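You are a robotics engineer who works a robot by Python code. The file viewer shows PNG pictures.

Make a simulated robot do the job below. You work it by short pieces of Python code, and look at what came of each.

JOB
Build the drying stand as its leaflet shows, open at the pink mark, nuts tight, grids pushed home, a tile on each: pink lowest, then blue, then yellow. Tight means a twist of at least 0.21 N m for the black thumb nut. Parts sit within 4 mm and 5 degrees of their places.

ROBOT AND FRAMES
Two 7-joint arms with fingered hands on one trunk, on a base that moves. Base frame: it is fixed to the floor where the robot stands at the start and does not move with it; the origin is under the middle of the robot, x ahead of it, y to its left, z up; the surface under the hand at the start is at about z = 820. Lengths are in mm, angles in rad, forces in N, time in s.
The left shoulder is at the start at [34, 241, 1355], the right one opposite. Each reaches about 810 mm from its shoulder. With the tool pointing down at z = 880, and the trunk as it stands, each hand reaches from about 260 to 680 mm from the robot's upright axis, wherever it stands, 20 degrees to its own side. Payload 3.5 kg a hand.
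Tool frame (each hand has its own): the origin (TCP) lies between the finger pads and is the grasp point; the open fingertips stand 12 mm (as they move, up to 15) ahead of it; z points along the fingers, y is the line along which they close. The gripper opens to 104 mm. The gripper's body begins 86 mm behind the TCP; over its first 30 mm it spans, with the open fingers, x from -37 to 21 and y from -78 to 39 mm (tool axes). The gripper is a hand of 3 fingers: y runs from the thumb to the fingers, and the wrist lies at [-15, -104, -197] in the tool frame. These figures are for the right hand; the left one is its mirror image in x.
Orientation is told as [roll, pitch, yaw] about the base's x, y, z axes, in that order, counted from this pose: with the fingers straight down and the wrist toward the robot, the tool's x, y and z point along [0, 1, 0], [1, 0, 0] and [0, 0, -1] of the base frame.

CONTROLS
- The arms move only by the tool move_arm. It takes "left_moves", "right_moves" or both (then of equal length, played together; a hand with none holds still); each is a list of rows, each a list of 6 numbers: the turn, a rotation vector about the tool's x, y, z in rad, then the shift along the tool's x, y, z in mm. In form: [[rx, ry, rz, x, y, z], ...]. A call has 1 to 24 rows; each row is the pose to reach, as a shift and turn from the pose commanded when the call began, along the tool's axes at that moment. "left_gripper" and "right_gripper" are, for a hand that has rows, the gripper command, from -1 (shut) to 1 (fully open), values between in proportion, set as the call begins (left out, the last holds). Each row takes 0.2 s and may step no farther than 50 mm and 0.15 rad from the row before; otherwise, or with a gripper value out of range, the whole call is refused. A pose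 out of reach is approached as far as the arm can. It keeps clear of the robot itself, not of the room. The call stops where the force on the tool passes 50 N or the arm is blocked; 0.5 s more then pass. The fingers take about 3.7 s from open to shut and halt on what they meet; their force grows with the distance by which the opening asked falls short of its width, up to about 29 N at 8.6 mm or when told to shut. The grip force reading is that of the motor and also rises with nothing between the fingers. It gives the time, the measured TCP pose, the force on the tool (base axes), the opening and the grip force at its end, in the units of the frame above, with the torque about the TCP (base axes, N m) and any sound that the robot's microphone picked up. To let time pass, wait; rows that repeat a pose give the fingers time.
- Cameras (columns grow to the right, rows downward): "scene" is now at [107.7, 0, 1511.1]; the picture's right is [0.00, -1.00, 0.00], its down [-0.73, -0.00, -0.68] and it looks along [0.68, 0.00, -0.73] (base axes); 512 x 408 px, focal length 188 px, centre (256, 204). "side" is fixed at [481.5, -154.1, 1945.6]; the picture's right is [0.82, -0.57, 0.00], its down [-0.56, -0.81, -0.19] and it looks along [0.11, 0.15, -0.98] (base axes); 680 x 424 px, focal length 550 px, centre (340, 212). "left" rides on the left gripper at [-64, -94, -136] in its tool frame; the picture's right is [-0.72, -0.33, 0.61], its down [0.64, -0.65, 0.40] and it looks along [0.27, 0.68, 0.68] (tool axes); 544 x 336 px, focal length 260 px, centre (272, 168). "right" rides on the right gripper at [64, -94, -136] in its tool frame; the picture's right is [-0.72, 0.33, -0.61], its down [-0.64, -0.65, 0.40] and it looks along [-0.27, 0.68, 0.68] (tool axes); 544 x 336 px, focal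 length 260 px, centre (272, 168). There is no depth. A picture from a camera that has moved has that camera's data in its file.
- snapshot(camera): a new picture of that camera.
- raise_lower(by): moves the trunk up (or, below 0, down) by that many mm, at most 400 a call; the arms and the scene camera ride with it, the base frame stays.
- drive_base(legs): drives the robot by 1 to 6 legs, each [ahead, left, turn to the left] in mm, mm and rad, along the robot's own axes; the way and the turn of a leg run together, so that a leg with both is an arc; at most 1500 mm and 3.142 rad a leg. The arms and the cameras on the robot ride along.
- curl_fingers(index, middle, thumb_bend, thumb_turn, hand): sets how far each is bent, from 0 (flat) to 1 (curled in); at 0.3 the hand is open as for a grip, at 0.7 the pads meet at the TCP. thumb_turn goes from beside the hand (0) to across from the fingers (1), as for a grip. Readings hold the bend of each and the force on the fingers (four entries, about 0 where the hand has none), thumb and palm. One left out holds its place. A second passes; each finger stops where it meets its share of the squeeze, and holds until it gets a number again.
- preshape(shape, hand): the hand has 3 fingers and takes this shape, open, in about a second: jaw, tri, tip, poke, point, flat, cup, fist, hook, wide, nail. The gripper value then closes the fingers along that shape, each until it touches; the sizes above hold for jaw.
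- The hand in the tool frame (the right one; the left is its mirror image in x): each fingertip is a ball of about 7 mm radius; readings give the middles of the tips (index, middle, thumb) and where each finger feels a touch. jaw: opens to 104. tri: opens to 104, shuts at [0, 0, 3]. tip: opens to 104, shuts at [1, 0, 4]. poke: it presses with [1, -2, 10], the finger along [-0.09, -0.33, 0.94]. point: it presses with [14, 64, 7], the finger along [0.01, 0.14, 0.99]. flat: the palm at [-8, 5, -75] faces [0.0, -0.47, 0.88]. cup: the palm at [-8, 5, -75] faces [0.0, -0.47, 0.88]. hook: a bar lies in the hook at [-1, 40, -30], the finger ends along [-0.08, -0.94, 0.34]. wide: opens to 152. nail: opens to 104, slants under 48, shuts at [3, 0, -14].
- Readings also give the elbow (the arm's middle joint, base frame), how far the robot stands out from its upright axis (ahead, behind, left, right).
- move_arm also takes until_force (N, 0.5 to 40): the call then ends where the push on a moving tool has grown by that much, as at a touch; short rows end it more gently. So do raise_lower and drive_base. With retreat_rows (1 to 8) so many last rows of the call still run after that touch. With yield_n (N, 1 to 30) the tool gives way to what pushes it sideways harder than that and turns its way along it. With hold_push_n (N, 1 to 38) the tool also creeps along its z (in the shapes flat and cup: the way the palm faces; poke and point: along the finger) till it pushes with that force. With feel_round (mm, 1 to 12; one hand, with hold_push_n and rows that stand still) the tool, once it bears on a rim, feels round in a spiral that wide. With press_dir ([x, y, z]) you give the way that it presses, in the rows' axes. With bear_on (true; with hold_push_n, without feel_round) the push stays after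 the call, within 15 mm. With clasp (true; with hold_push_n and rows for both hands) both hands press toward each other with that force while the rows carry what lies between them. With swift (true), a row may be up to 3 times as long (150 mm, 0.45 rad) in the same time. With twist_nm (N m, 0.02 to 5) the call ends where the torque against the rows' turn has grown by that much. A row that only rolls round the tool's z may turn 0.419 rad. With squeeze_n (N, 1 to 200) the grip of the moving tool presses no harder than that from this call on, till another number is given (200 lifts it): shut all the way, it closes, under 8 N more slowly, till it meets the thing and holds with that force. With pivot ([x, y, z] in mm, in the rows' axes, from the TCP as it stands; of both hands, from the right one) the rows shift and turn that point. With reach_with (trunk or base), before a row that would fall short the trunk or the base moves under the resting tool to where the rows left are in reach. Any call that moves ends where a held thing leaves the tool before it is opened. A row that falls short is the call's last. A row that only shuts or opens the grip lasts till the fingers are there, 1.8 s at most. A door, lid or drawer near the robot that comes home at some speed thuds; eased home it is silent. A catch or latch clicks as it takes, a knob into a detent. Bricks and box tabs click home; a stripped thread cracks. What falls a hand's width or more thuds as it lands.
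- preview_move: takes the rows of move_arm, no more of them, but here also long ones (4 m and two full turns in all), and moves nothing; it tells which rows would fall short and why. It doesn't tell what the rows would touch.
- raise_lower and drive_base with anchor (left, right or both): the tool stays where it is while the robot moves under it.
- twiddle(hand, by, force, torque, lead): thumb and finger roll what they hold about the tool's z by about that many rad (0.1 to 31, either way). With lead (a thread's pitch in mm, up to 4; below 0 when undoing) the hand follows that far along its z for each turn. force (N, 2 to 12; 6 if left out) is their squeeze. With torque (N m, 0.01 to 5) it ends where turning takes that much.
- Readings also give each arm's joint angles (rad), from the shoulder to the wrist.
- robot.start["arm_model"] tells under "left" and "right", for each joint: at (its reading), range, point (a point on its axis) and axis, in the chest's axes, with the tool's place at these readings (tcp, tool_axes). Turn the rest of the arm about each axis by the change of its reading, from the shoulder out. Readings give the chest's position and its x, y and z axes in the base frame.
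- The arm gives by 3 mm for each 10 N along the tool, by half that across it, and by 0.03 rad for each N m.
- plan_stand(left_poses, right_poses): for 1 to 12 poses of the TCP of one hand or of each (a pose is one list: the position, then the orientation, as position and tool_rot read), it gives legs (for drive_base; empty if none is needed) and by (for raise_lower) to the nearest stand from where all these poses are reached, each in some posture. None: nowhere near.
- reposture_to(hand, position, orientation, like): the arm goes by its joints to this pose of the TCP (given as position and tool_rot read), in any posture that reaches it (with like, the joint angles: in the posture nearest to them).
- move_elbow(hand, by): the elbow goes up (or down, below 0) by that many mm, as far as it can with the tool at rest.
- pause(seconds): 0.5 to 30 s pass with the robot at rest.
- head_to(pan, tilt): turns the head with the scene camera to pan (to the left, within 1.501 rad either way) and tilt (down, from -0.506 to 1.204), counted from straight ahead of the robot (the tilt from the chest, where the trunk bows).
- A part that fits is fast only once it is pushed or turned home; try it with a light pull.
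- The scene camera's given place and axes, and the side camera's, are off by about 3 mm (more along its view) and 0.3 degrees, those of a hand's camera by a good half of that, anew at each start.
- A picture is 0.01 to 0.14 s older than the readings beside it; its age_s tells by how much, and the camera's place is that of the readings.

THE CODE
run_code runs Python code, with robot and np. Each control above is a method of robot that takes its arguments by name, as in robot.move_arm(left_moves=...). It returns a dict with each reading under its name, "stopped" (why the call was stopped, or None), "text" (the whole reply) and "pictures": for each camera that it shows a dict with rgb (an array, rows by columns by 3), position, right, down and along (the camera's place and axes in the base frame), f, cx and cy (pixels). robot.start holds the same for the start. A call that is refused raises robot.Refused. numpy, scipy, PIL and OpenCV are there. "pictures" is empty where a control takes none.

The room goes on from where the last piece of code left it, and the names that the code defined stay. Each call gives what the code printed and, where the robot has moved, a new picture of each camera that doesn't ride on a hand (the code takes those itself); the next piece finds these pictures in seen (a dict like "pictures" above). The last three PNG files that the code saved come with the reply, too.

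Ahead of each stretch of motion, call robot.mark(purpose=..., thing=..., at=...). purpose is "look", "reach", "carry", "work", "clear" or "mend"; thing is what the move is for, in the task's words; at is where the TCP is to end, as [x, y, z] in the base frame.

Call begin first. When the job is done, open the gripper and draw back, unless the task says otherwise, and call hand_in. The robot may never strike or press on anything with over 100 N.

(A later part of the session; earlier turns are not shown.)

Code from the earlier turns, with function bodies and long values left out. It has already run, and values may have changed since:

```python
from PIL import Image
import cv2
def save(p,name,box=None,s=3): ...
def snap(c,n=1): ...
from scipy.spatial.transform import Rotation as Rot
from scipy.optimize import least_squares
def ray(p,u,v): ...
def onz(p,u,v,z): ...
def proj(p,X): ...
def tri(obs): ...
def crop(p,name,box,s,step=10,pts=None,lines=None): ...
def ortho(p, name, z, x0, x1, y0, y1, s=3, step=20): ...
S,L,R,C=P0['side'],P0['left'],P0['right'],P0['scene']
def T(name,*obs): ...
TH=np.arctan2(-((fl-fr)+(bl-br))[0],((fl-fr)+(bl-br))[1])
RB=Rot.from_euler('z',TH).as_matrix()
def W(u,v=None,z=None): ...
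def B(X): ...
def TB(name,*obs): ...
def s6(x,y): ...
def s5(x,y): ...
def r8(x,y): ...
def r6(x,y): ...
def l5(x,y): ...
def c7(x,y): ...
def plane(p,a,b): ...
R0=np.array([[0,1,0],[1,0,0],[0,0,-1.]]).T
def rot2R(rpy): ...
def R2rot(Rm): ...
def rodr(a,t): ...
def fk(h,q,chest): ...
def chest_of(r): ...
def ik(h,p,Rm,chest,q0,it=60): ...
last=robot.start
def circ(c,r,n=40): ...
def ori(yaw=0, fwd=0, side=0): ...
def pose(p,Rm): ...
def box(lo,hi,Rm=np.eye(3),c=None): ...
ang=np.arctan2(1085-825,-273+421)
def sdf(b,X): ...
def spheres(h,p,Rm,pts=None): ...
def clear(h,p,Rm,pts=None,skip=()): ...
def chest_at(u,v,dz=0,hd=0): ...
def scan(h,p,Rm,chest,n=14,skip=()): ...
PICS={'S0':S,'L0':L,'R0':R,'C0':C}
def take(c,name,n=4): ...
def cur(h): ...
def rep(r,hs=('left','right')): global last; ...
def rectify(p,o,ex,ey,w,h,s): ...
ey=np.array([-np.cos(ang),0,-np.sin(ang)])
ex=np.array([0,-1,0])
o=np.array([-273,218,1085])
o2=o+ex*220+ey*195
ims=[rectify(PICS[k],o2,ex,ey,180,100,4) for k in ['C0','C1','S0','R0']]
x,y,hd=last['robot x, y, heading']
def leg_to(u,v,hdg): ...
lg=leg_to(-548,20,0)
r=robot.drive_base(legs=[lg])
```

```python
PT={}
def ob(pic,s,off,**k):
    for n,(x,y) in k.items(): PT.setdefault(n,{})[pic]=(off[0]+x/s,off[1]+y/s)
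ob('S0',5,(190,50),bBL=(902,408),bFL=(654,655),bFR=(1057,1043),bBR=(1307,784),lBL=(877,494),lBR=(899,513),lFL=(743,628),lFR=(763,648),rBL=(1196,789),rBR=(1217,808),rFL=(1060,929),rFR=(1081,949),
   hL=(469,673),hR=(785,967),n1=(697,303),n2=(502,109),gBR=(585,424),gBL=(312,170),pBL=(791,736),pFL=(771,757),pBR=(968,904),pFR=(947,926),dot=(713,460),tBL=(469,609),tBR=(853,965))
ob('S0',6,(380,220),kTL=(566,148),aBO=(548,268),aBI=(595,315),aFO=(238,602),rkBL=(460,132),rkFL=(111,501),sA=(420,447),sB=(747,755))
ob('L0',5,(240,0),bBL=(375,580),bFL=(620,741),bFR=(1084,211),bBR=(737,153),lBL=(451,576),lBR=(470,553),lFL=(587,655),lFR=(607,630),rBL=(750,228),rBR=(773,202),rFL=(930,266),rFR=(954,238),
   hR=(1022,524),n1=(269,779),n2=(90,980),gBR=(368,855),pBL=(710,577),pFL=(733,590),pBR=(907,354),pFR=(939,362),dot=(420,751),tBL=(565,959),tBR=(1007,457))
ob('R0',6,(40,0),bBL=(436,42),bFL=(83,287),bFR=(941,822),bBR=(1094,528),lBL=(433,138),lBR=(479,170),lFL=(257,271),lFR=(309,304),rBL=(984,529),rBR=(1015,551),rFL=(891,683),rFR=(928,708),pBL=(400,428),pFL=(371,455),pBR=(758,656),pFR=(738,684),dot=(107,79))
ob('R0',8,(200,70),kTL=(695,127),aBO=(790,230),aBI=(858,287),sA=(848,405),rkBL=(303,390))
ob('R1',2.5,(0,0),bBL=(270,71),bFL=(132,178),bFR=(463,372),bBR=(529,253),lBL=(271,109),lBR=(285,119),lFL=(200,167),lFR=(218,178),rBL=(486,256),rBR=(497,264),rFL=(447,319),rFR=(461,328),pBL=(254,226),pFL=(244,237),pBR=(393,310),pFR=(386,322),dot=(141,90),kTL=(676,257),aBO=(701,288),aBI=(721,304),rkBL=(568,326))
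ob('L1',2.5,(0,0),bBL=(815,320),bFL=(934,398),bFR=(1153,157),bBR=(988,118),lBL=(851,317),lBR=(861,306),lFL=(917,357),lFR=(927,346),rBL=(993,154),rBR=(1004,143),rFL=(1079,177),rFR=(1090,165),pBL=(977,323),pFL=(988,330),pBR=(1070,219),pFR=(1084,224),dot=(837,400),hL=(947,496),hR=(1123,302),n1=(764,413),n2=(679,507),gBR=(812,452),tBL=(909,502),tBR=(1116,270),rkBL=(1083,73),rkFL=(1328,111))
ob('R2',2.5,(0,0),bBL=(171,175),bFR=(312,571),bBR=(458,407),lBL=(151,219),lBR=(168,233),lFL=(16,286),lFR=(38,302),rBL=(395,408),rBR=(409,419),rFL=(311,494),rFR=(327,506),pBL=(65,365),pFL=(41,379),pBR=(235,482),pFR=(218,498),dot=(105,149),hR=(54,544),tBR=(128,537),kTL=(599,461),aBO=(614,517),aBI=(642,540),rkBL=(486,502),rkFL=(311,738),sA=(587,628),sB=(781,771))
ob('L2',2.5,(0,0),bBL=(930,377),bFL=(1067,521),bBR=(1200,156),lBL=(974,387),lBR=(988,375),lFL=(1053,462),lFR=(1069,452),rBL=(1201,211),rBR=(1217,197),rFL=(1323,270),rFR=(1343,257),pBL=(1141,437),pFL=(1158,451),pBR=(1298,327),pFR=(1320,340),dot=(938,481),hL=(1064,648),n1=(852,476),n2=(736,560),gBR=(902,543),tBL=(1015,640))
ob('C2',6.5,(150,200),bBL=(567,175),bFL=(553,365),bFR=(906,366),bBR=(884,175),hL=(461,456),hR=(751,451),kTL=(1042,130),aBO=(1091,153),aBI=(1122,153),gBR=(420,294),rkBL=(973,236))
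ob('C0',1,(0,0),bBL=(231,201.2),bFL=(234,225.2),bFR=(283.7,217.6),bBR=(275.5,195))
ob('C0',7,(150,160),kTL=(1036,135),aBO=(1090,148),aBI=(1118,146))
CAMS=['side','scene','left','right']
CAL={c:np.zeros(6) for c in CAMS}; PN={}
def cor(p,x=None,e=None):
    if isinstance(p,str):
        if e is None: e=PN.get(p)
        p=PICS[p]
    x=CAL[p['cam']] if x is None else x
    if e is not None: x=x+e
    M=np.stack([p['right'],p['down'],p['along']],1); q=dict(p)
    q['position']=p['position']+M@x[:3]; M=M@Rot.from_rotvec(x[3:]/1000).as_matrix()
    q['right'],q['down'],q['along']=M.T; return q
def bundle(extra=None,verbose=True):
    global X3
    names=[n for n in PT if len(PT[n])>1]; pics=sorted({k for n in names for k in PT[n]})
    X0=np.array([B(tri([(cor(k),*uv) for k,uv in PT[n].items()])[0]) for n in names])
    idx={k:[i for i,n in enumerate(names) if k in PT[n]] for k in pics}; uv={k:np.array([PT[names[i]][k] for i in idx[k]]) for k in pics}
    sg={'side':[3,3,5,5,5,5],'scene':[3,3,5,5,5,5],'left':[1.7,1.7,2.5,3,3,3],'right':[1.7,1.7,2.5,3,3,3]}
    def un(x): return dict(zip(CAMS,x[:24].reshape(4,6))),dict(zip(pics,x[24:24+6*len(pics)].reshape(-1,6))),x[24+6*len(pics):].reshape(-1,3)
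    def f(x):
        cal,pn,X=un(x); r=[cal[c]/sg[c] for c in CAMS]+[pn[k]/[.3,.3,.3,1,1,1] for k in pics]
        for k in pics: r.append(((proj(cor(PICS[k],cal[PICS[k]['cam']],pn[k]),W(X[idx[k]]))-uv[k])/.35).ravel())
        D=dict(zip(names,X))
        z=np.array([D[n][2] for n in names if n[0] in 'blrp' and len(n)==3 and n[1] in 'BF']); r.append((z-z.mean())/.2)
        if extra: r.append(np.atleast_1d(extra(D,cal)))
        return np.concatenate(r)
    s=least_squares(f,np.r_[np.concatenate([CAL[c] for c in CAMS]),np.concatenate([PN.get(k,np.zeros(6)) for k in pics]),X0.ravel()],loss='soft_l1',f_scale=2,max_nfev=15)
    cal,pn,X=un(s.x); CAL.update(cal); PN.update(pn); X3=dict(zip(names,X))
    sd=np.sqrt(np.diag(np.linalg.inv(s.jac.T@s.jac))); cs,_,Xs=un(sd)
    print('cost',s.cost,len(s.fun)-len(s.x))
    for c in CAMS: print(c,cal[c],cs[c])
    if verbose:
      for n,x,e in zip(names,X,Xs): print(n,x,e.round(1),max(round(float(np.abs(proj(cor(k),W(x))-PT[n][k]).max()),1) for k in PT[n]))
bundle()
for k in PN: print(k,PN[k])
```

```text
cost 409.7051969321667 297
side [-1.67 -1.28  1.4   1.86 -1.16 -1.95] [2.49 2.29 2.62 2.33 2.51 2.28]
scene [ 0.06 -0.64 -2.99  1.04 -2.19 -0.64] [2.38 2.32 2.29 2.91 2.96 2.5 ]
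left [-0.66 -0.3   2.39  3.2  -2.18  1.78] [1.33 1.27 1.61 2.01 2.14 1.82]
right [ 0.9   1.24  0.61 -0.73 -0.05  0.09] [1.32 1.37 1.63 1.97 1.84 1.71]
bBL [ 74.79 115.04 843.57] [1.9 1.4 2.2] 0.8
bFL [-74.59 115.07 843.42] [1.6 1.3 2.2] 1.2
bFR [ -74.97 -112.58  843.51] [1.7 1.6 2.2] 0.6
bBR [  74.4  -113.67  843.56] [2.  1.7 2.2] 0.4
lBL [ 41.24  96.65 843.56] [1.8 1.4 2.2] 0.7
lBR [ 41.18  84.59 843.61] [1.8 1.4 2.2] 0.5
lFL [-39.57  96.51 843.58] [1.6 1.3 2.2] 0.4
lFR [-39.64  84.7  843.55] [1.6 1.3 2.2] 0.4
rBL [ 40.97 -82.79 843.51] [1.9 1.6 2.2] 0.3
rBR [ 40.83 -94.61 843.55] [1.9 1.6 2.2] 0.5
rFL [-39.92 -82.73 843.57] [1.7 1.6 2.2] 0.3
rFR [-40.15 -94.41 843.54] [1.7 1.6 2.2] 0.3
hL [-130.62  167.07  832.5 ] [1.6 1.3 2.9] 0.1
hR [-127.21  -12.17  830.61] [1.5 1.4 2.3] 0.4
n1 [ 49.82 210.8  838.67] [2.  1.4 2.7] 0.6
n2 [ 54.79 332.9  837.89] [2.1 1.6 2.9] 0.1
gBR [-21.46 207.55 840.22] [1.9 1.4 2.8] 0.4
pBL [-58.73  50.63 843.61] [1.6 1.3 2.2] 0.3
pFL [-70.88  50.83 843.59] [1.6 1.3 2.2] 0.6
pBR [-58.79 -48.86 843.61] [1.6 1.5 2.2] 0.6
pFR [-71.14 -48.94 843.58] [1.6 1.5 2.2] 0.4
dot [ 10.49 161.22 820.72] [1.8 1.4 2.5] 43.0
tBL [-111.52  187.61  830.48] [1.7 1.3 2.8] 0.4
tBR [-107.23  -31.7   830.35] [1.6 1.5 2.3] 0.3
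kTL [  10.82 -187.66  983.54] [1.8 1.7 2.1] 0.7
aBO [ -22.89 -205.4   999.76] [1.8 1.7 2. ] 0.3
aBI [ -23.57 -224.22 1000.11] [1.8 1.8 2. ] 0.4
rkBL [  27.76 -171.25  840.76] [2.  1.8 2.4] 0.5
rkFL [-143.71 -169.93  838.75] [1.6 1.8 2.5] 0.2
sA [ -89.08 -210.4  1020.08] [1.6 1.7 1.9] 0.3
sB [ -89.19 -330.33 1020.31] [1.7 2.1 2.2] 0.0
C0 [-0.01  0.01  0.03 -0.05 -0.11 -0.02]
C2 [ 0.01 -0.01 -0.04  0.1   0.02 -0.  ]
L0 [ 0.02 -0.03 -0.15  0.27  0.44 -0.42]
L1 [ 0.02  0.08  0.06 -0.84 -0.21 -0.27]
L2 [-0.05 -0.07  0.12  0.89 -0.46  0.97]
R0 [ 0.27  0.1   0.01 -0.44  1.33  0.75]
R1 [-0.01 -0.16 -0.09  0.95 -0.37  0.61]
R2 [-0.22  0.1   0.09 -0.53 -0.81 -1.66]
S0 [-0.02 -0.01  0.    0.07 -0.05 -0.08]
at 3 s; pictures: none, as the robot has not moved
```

```python
del PT['dot']['R2']; bundle(verbose=False); print({n:X3[n] for n in ['dot','sA','sB','aBO','aBI','lBL','lFR']})
from scipy.spatial.transform import Slerp
def path(h,wps,step=35,astep=.13,blend=.4,n=None):
    Ps=[cur(h)]+[(W(np.array(p,float)),Rm) for p,Rm in wps]
    def mix(a,b,t): return (a[0]+(b[0]-a[0])*t,Rot.from_rotvec(Rot.from_matrix(b[1]@a[1].T).as_rotvec()*t).as_matrix()@a[1])
    def cost(a,b): return max(np.linalg.norm(a[0]-b[0])/step,Rot.from_matrix(b[1]@a[1].T).magnitude()/astep,1e-6)
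    D=[Ps[0]]; a=Ps[0]
    for i in range(1,len(Ps)):
        if i<len(Ps)-1 and blend>0:
            c0,c1=cost(Ps[i-1],Ps[i]),cost(Ps[i],Ps[i+1]); m=blend*min(c0,c1)
            e=mix(Ps[i],Ps[i-1],m/c0); f=mix(Ps[i],Ps[i+1],m/c1)
            D+=[mix(a,e,t) for t in np.linspace(0,1,9)[1:]]+[mix(mix(e,Ps[i],t),mix(Ps[i],f,t),t) for t in np.linspace(0,1,9)[1:]]; a=f
        else:
            D+=[mix(a,Ps[i],t) for t in np.linspace(0,1,9)[1:]]; a=Ps[i]
    s=np.r_[0,np.cumsum([cost(D[i],D[i+1]) for i in range(len(D)-1)])]
    if n is None: n=int(np.ceil(s[-1]+1)) if s[-1]>1.5 else int(np.ceil(s[-1]))
    w=np.ones(n)
    if n>2: w[0]=w[-1]=.5
    out=[]
    for t in np.cumsum(w)/w.sum()*s[-1]:
        i=min(np.searchsorted(s,t)-1,len(D)-2); i=max(i,0); out.append(mix(D[i],D[i+1],min(1,(t-s[i])/(s[i+1]-s[i]))))
    return out
def rows_of(h,poses):
    p0,Rm0=cur(h)
    return [[float(a) for a in np.r_[Rot.from_matrix(Rm0.T@Rm).as_rotvec(),Rm0.T@(p-p0)]] for p,Rm in poses]
def sim(h,poses,skip=(),chest=None):
    q=np.array(last[h+'_joint angles']); c=chest or chest_of(last); worst=(1e9,); me=0
    for i,(p,Rm) in enumerate(poses):
        q,e,pts=ik(h,p,Rm,c,q); cl=clear(h,p,Rm,pts,skip); me=max(me,e)
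        if cl[0]<worst[0]: worst=cl+(i,)
    print(h,'rows',len(poses),'worst',worst,'ikerr',round(me,1),'q',q,'elbow',B(pts[3]))
    return worst[0],me
def check(h,poses,skip=()):
    s=sim(h,poses,skip); rows=rows_of(h,poses)
    if len(rows)>24: rows=rows[(len(rows)-1)%2::2]
    t=robot.preview_move(**{h+'_moves':rows})['text']; print('preview:',t[:400]); return s,t
def grip(mm): return float(np.clip(mm/52-1,-1,1))
def run(h,poses,g=None,hold=0,quiet=False,**kw):
    global last
    poses=list(poses)+[poses[-1]]*hold
    while poses:
        a={h+'_moves':rows_of(h,poses[:24])}; poses=poses[24:]
        if g is not None: a[h+'_gripper']=g; g=None
        last=robot.move_arm(**a,**kw)
        if last['stopped']: break
    if not quiet: rep(last,(h,))
    return last
def mark(purpose,thing,p): robot.mark(purpose=purpose,thing=thing,at=[float(a) for a in W(np.array(p,float))])
oS=ori(90,15)
pp=path('right',[([-103,-215,1040],oS)]); check('right',pp)
check('right',path('right',[([-103,-215,1040],oS),([-89,-215,978],oS),([0,86,1020],oS),([0,86,980],oS)]),skip=('sideA',));
```

```text
cost 83.99580286906041 295
side [-1.84 -1.01  1.51  2.11 -0.89 -2.15] [2.5  2.28 2.62 2.32 2.52 2.27]
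scene [ 0.13 -0.61 -2.99  1.21 -2.21 -0.63] [2.38 2.32 2.3  2.91 2.96 2.5 ]
left [-0.8  -0.3   2.71  3.27 -1.77  1.33] [1.34 1.27 1.63 2.02 2.12 1.8 ]
right [ 1.    1.3   0.64 -0.59  0.01  0.39] [1.33 1.38 1.64 1.96 1.83 1.7 ]
{'dot': array([  9.17, 160.88, 821.81]), 'sA': array([ -89.04, -210.47, 1020.14]), 'sB': array([ -89.17, -330.43, 1020.23]), 'aBO': array([ -22.84, -205.48,  999.83]), 'aBI': array([ -23.53, -224.3 , 1000.18]), 'lBL': array([ 41.45,  96.61, 843.56]), 'lFR': array([-39.44,  84.66, 843.56])}
right rows 14 worst (74, 'leaflet', 'fore', 0) ikerr 0.0 q [ 0.36  0.55 -0.19  1.69  1.18 -1.49 -1.34] elbow [-406.7  -367.87 1166.97]
preview: every row is in reach
right fingertips at the last pose, as now bent (base frame): [[624.0, -175.0, 1036.0], [640.0, -171.0, 1039.0], [652.0, -288.0, 1038.0]]
right rows 25 worst (37, 'leaflet', 'fore', 19) ikerr 0.1 q [ 0.87 -0.21 -0.53  0.63  0.81 -1.   -1.37] elbow [-283.02 -138.61 1230.26]
preview: every row is in reach
right fingertips at the last pose, as now bent (base frame): [[666.0, 141.0, 976.0], [682.0, 145.0, 979.0], [695.0, 27.0, 978.0]]
at 3 s; pictures: scene, side
```

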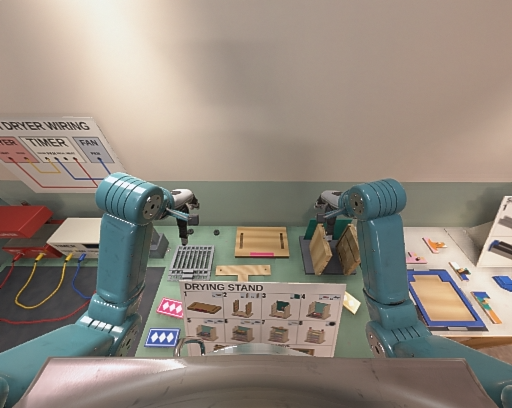

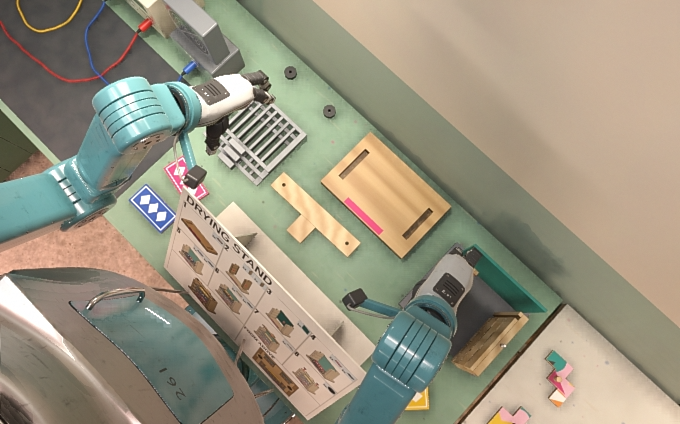

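```python
mark('reach','left side of the drying stand',[-89,-215,978])
run('right',pp,g=grip(50)); print(last['right_fingertips']); print(last['text'][:300])
p=take('right','R3'); 
crop(cor('R3'),'a.png',(0,0,544,336),2.5,20,pts=W(np.array(list(X3.values()))))
```

```text
t 6.5 stopped None chest [-538.39   23.34 1405.6 ] []
  right tcp [-102.81 -213.91 1040.7 ] rpy [ -0.06 -15.07  89.99] F [-0.31 -0.04  0.5 ] T [-0.01  0.    0.  ] gap 50.0 gf 0.1 ff [0.0, 0.1, 0.0, 0.0, 0.0, 0.0]
    q [0.368, 0.586, -0.244, 1.689, 1.211, -1.449, -1.326] elbow [-404.31 -377.43 1174.3 ] clear (75, 'sideA', 'thumb')
[[6.0, 31.6, 3.8], [-10.9, 32.0, 4.3], [-0.5, -33.0, 2.6]]
time: 6.5
left_position: [520.7, 170.9, 1157.4]
left_tool_rot: [-0.002, -0.001, 0.197]
left_contact_force: [0.4, 0.3, 0.3]
left_torque: [-0.01, -0.01, -0.02]
left_finger_gap: 103.7
left_grasp_force: 0.1
left_shape: jaw
left_bend: [0.3, 0.3, 0.3, 0.97]
left_finger forces: [0.1, 0.0, 0.0, 0.1, 0.0, 0.
at 6 s; pictures: scene, side, a.png
```

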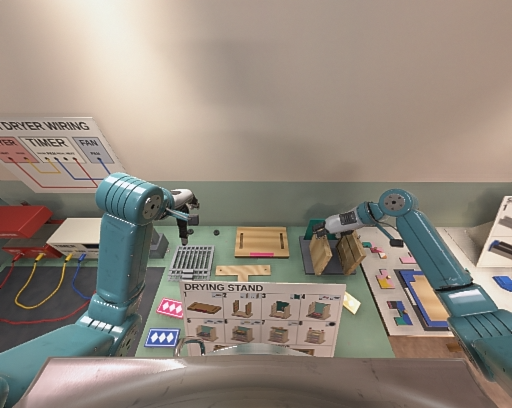

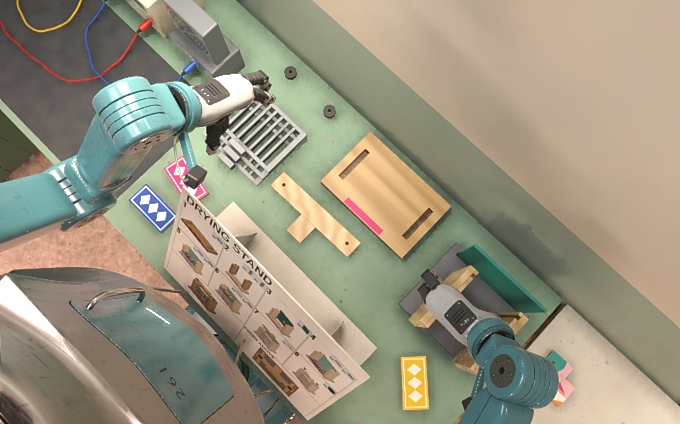

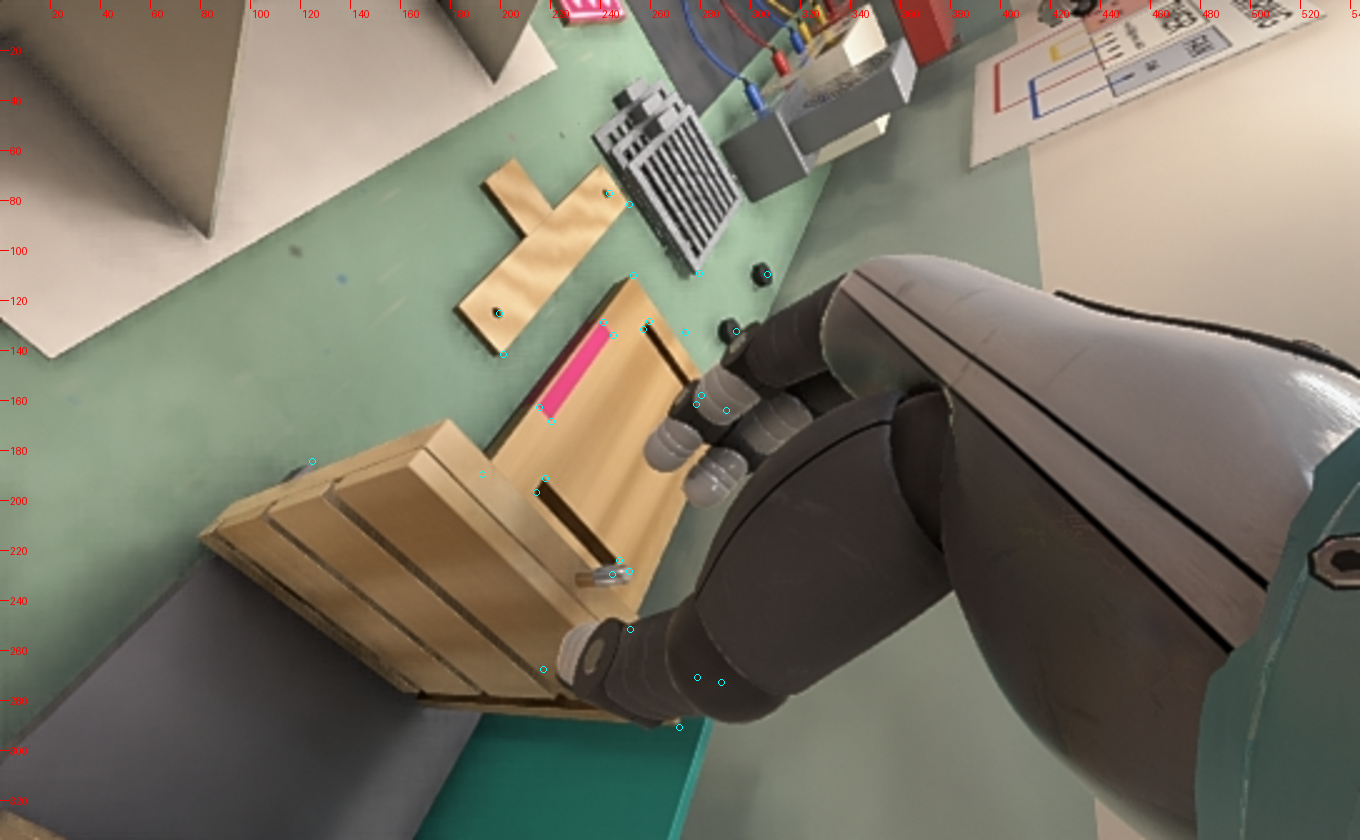

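```python
crop(PICS['R3'],'a.png',(70,150,290,300),7)
crop(PICS['R3'],'b.png',(170,20,320,180),8)
crop(PICS['R2'],'c.png',(110,170,330,336),6)
```

```text
at 6 s; pictures: a.png, b.png, c.png
```

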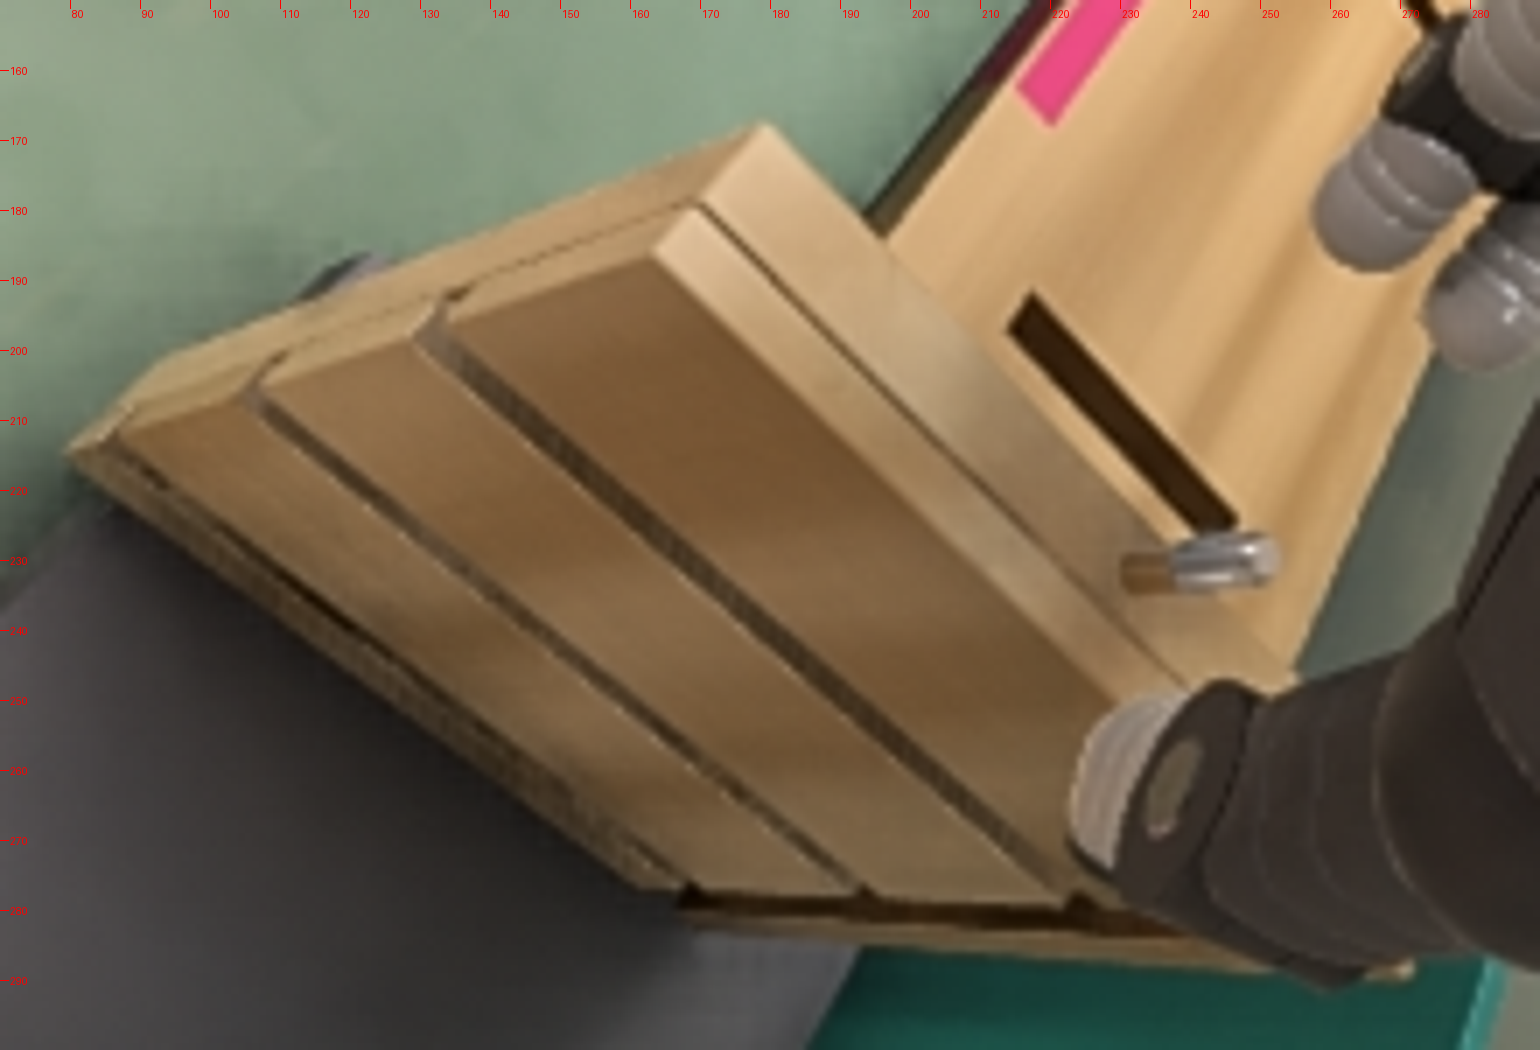

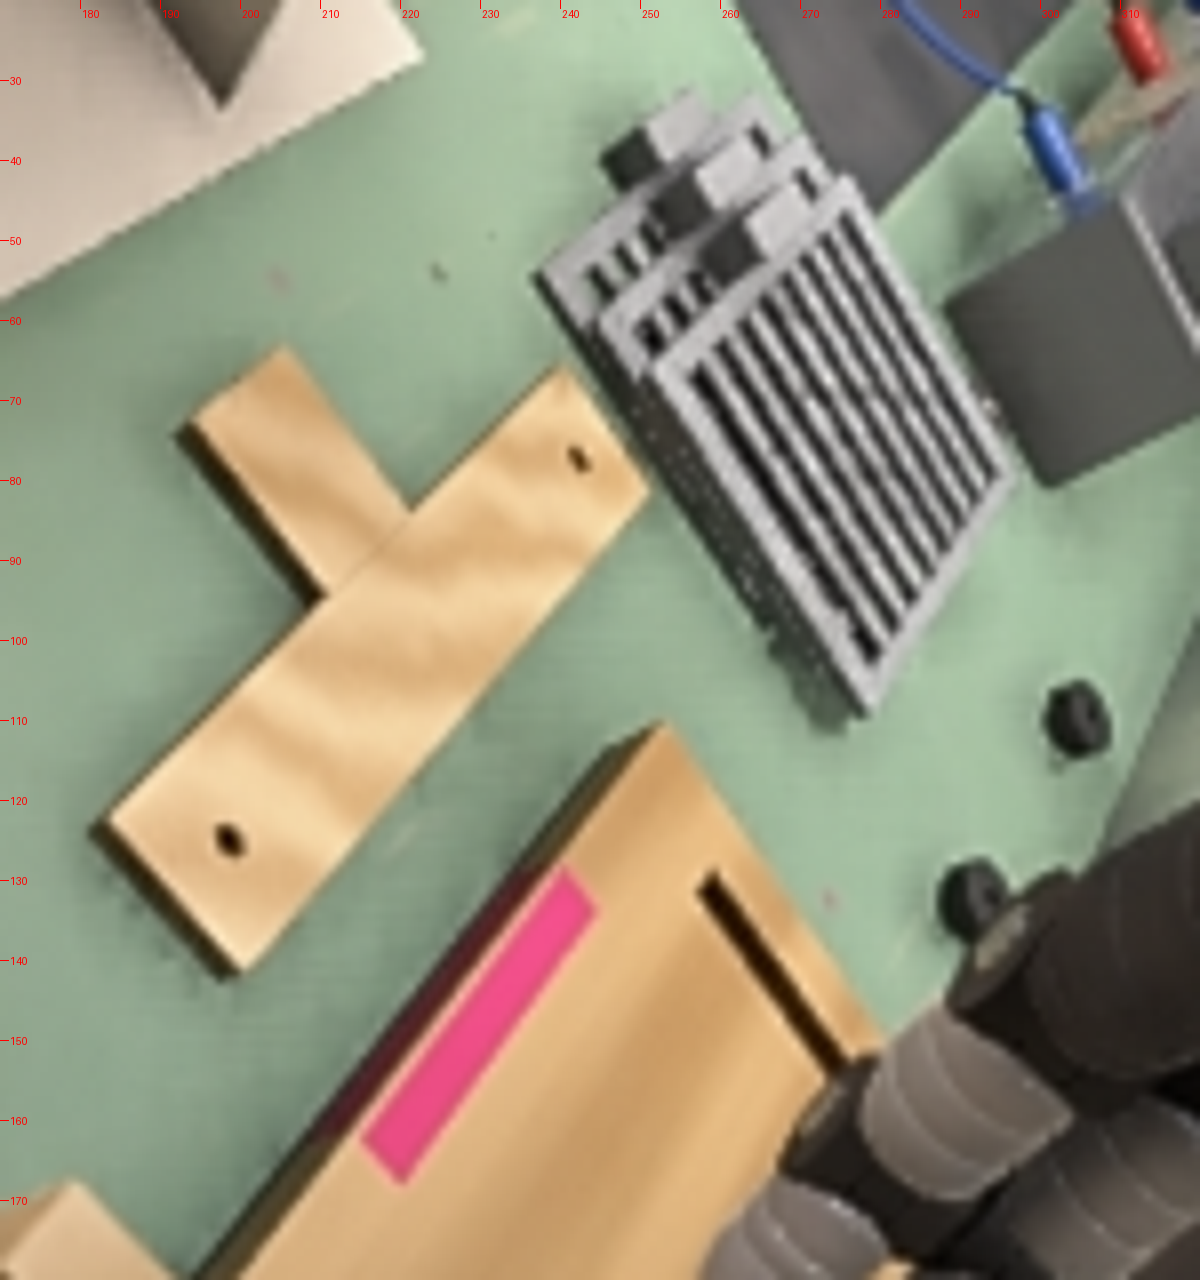

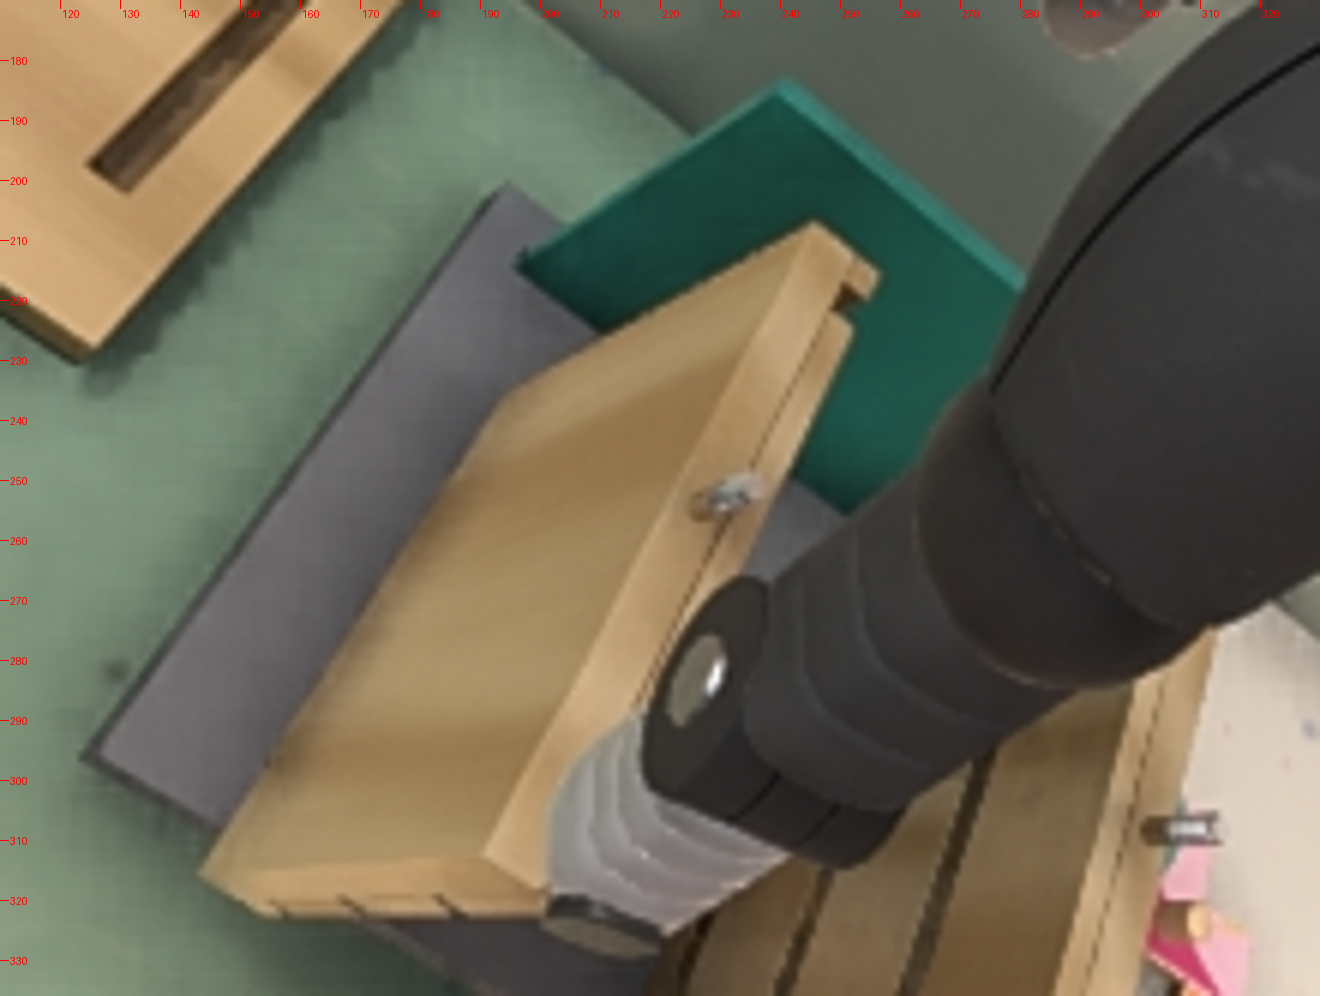

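```python
ob('R2',6,(110,170),rkFL=(98,750),aFO=(484,854),aFOb=(199,873),aBO=(815,219),aBI=(881,273),sA=(752,487),sB=(1215,829),kTL=(781,92),aGI=(853,324))
ob('S0',6,(380,220),aFI=(283,647),aFOb=(172,600),aGI=(559,349),kTL=(560,155))
ob('R0',8,(200,70),kTL=(694,132))
ob('R1',2.5,(0,0),aFO=(662,432),kTL=(676,258))
ob('R3',7,(70,150),aFO=(765,121),aFI=(651,252),aFOb=(172,356),aFIb=(64,451),sA=(1264,558),pFR=(1015,88),pBR=(1052,128),rFL=(1033,288),rFR=(1005,328),rBL=(1241,520),rkFL=(372,254))
ob('R3',8,(170,20),bFL=(664,720),pFL=(563,863),pBL=(599,910),lFL=(713,868),lFR=(695,892),dot=(829,899),hL=(579,458),hR=(230,840),tBL=(652,487),tBR=(243,973),gBR=(866,709),n2=(1088,718))
ob('C2',6.5,(150,200),aFO=(1147,362),aFI=(1186,362))
def extra(D,cal):
    z=np.array([D[n][2] for n in ['aFO','aFI','aBO','aBI','aGI']]); z2=np.array([D[n][2] for n in ['hL','hR','tBL','tBR']])
    return np.r_[(z-z.mean())/.3,(z2-z2.mean())/.2]
bundle(extra)
def onp(p,u,v,ax,val):
    o,d=ray(p,u,v); o=B(o); d=d@RB; return o+d*(val-o[ax])/d[ax]
p=cor('R3'); vi=X3['aFI'][1]
for a in [(651,252),(447,318),(412,337),(660,513),(640,530),(260,388),(240,400),(560,635),(550,645),(118,432),(100,441),(64,451),(640,887)]: print(a,onp(p,70+a[0]/7,150+a[1]/7,1,vi))
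Image.fromarray(rectify(p,[-165,vi,1025],[1,0,0],[0,0,-1],155,195,6)).save('a.png')
```

```text
cost 105.38206857364663 356
side [ 0.12 -1.53  0.88  1.05 -1.9  -2.68] [2.01 2.04 2.23 2.05 2.03 2.06]
scene [ 0.59 -0.71 -3.    1.04 -1.58 -0.94] [2.25 2.15 2.04 2.66 2.72 2.33]
left [-0.39 -0.47  2.74  3.69 -1.05  0.51] [1.1  1.16 1.36 1.96 1.85 1.57]
right [ 1.05  1.73  0.58 -1.51  1.39  0.8 ] [1.04 0.64 1.17 1.48 1.17 1.39]
bBL [ 75.02 113.96 843.44] [0.9 0.8 1.7] 0.9
bFL [-74.36 114.08 843.3 ] [0.7 0.7 1.7] 1.2
bFR [ -74.84 -113.62  843.4 ] [0.6 0.6 1.7] 0.6
bBR [  74.68 -114.8   843.44] [0.8 0.7 1.7] 0.4
lBL [ 41.46  95.6  843.43] [0.8 0.8 1.7] 0.7
lBR [ 41.37  83.55 843.49] [0.8 0.8 1.7] 0.4
lFL [-39.33  95.5  843.44] [0.7 0.7 1.7] 0.4
lFR [-39.46  83.69 843.43] [0.7 0.7 1.7] 0.4
rBL [ 41.28 -83.92 843.38] [0.7 0.6 1.7] 0.4
rBR [ 41.08 -95.71 843.43] [0.8 0.6 1.7] 0.4
rFL [-39.76 -83.72 843.49] [0.6 0.5 1.7] 0.2
rFR [-39.94 -95.51 843.4 ] [0.6 0.5 1.7] 0.3
hL [-130.18  166.19  830.5 ] [0.7 0.9 1.7] 0.2
hR [-127.06  -13.19  830.46] [0.6 0.6 1.7] 0.3
n1 [ 49.92 209.83 838.2 ] [1.3 1.  2.3] 0.6
n2 [ 55.4  332.21 836.37] [1.3 1.3 2.1] 0.3
gBR [-21.57 206.57 839.52] [1. 1. 2.] 0.7
pBL [-58.5   49.66 843.5 ] [0.6 0.7 1.7] 0.4
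pFL [-70.84  49.85 843.48] [0.6 0.7 1.7] 0.6
pBR [-58.6  -49.83 843.53] [0.6 0.6 1.7] 0.6
pFR [-71.03 -49.93 843.48] [0.6 0.6 1.7] 0.5
dot [  9.04 159.84 821.78] [0.9 0.9 1.9] 0.5
tBL [-111.58  186.62  830.5 ] [0.8 0.9 1.7] 0.4
tBR [-107.13  -32.79  830.42] [0.6 0.6 1.7] 0.3
kTL [   8.78 -188.95  984.39] [0.9 0.6 1.8] 0.7
aBO [ -22.37 -206.6   999.52] [0.7 0.6 1.6] 0.4
aBI [ -22.82 -225.44  999.56] [0.7 0.6 1.6] 0.3
aFO [-153.05 -206.18  999.56] [0.5 0.5 1.6] 0.5
rkBL [  28.03 -172.43  840.58] [1.  0.7 2. ] 0.5
rkFL [-142.48 -172.35  837.5 ] [0.6 0.5 1.8] 0.6
sA [ -88.4  -211.93 1019.5 ] [0.5 0.5 1.6] 0.2
sB [ -88.72 -332.01 1019.38] [0.8 1.  2. ] 0.2
aFOb [-153.08 -206.18  843.7 ] [0.6 0.6 2. ] 0.3
aGI [ -37.18 -224.43  999.57] [0.7 0.6 1.6] 0.1
aFI [-153.15 -224.56  999.52] [0.5 0.5 1.6] 0.3
(651, 252) [-153.11 -224.56  999.42]
(447, 318) [-153.53 -224.56  959.81]
(412, 337) [-152.73 -224.56  950.4 ]
(660, 513) [-121.31 -224.56  958.45]
(640, 530) [-119.28 -224.56  951.41]
(260, 388) [-152.81 -224.56  910.13]
(240, 400) [-152.13 -224.56  902.68]
(560, 635) [-103.17 -224.56  909.3 ]
(550, 645) [-101.43 -224.56  904.06]
(118, 432) [-153.44 -224.56  863.93]
(100, 441) [-153.03 -224.56  856.05]
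(64, 451) [-153.38 -224.56  842.4 ]
(640, 887) [ -38.23 -224.56  840.97]
at 6 s; pictures: a.png
```

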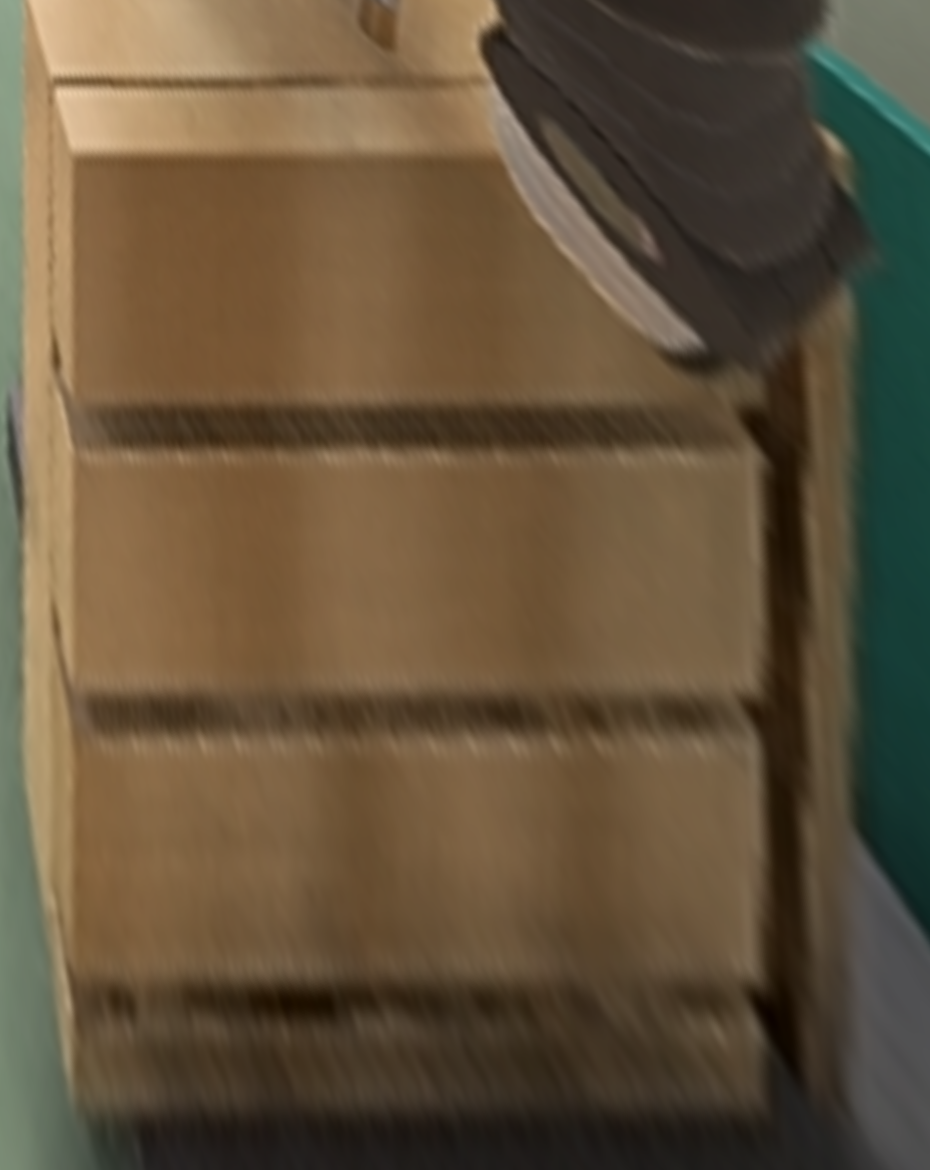

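```python
run('right',path('right',[([-89,-215,980],oS)],step=22),quiet=True)
run('right',[(W(-89,-215,980),oS)],g=-1); print(last['right_fingertips']); print([l for l in last['text'].split('\n') if 'touch' in l or 'sound' in l])
take('right','R4'); crop(cor('R4'),'a.png',(0,0,544,336),2.5,20,pts=W(np.array(list(X3.values()))))
```

```text
t 8.3 stopped None chest [-538.39   23.34 1405.6 ] []
  right tcp [ -88.73 -214.37  979.5 ] rpy [  0.11 -15.01  89.99] F [ 0.1   0.49 -0.5 ] T [0.01 0.01 0.  ] gap 40.9 gf 0.0 ff [0.1, 0.0, 0.0, 0.0, 0.1, 0.0]
    q [0.368, 0.525, -0.29, 1.482, 1.183, -1.335, -1.489] elbow [-401.6 -359.2 1167.5] clear (17, 'sideA', 'thumb')
[[6.0, 26.1, 4.3], [-11.7, 26.8, 4.4], [-0.1, -28.5, 3.6]]
[]
at 8 s; pictures: scene, side, a.png
```

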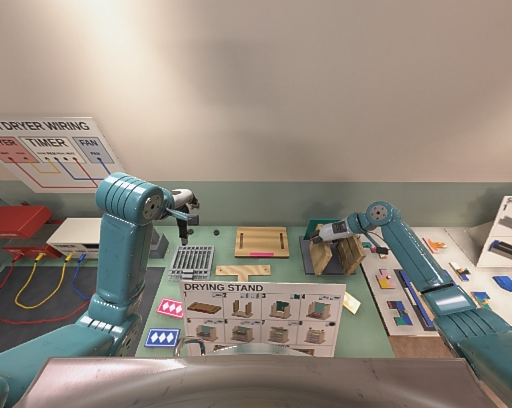

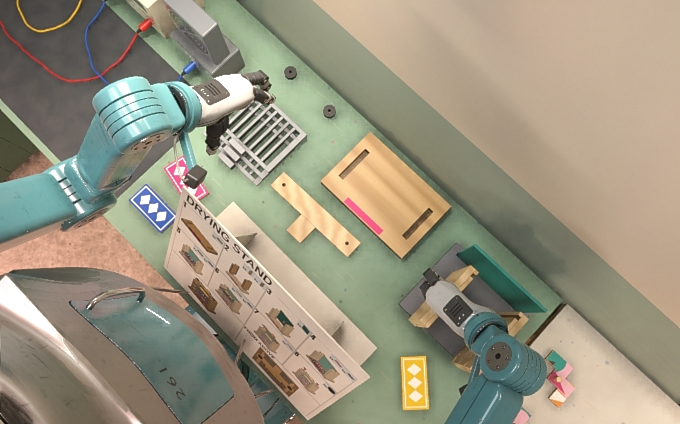

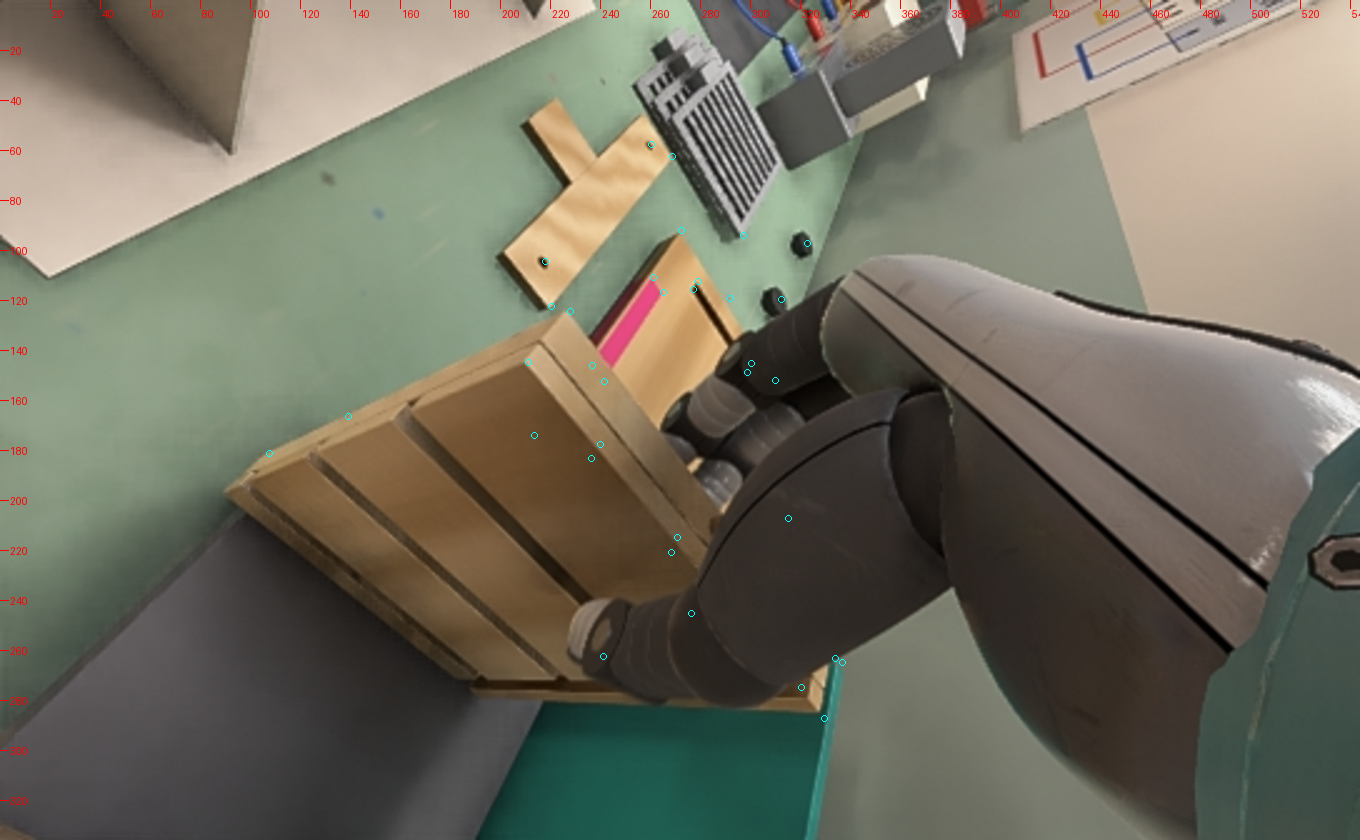

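```python
r=robot.snapshot(camera='right'); print(r.keys()); print(r['text'][:200])
def setgrip(h,g,n=1,**kw):
    rep(robot.move_arm(**{h+'_moves':[[0,0,0,0,0,0]]*n,h+'_gripper':g},**kw),(h,)); print(last[h+'_fingertips'],[l for l in last['text'].split('\n') if 'touch' in l or 'sound' in l])
if 'right_finger_gap' in r: rep(r,('right',))
else: setgrip('right',-1)
take('right','R5'); crop(cor('R5'),'a.png',(80,110,340,300),6,10,pts=W(np.array([X3[n] for n in X3 if n[0]=='a'])))
```

```text
dict_keys(['stopped', 'text', 'taken', 'pictures'])
taken
t 9.9 stopped None chest [-538.27   23.42 1405.6 ] []
  right tcp [ -88.2  -214.27  979.2 ] rpy [  0.11 -15.13  89.99] F [ 1.26 -0.35  1.2 ] T [ 0.02 -0.05 -0.09] gap 14.0 gf 29.6 ff [19.1, 8.8, 0.1, 0.1, 27.8, 0.0]
    q [0.368, 0.525, -0.29, 1.48, 1.185, -1.333, -1.491] elbow [-401.6 -359.2 1167.5] clear (16, 'sideA', 'thumb')
[[8.8, 13.0, 4.5], [-10.4, 14.1, 2.7], [0.4, -14.2, 2.3]] ['right_touch: [[9.8, 8.6, 4.8], [-11.6, 9.1, 3.4], [1.2, -9.8, 2.7]]']
at 10 s; pictures: scene, side, a.png
```

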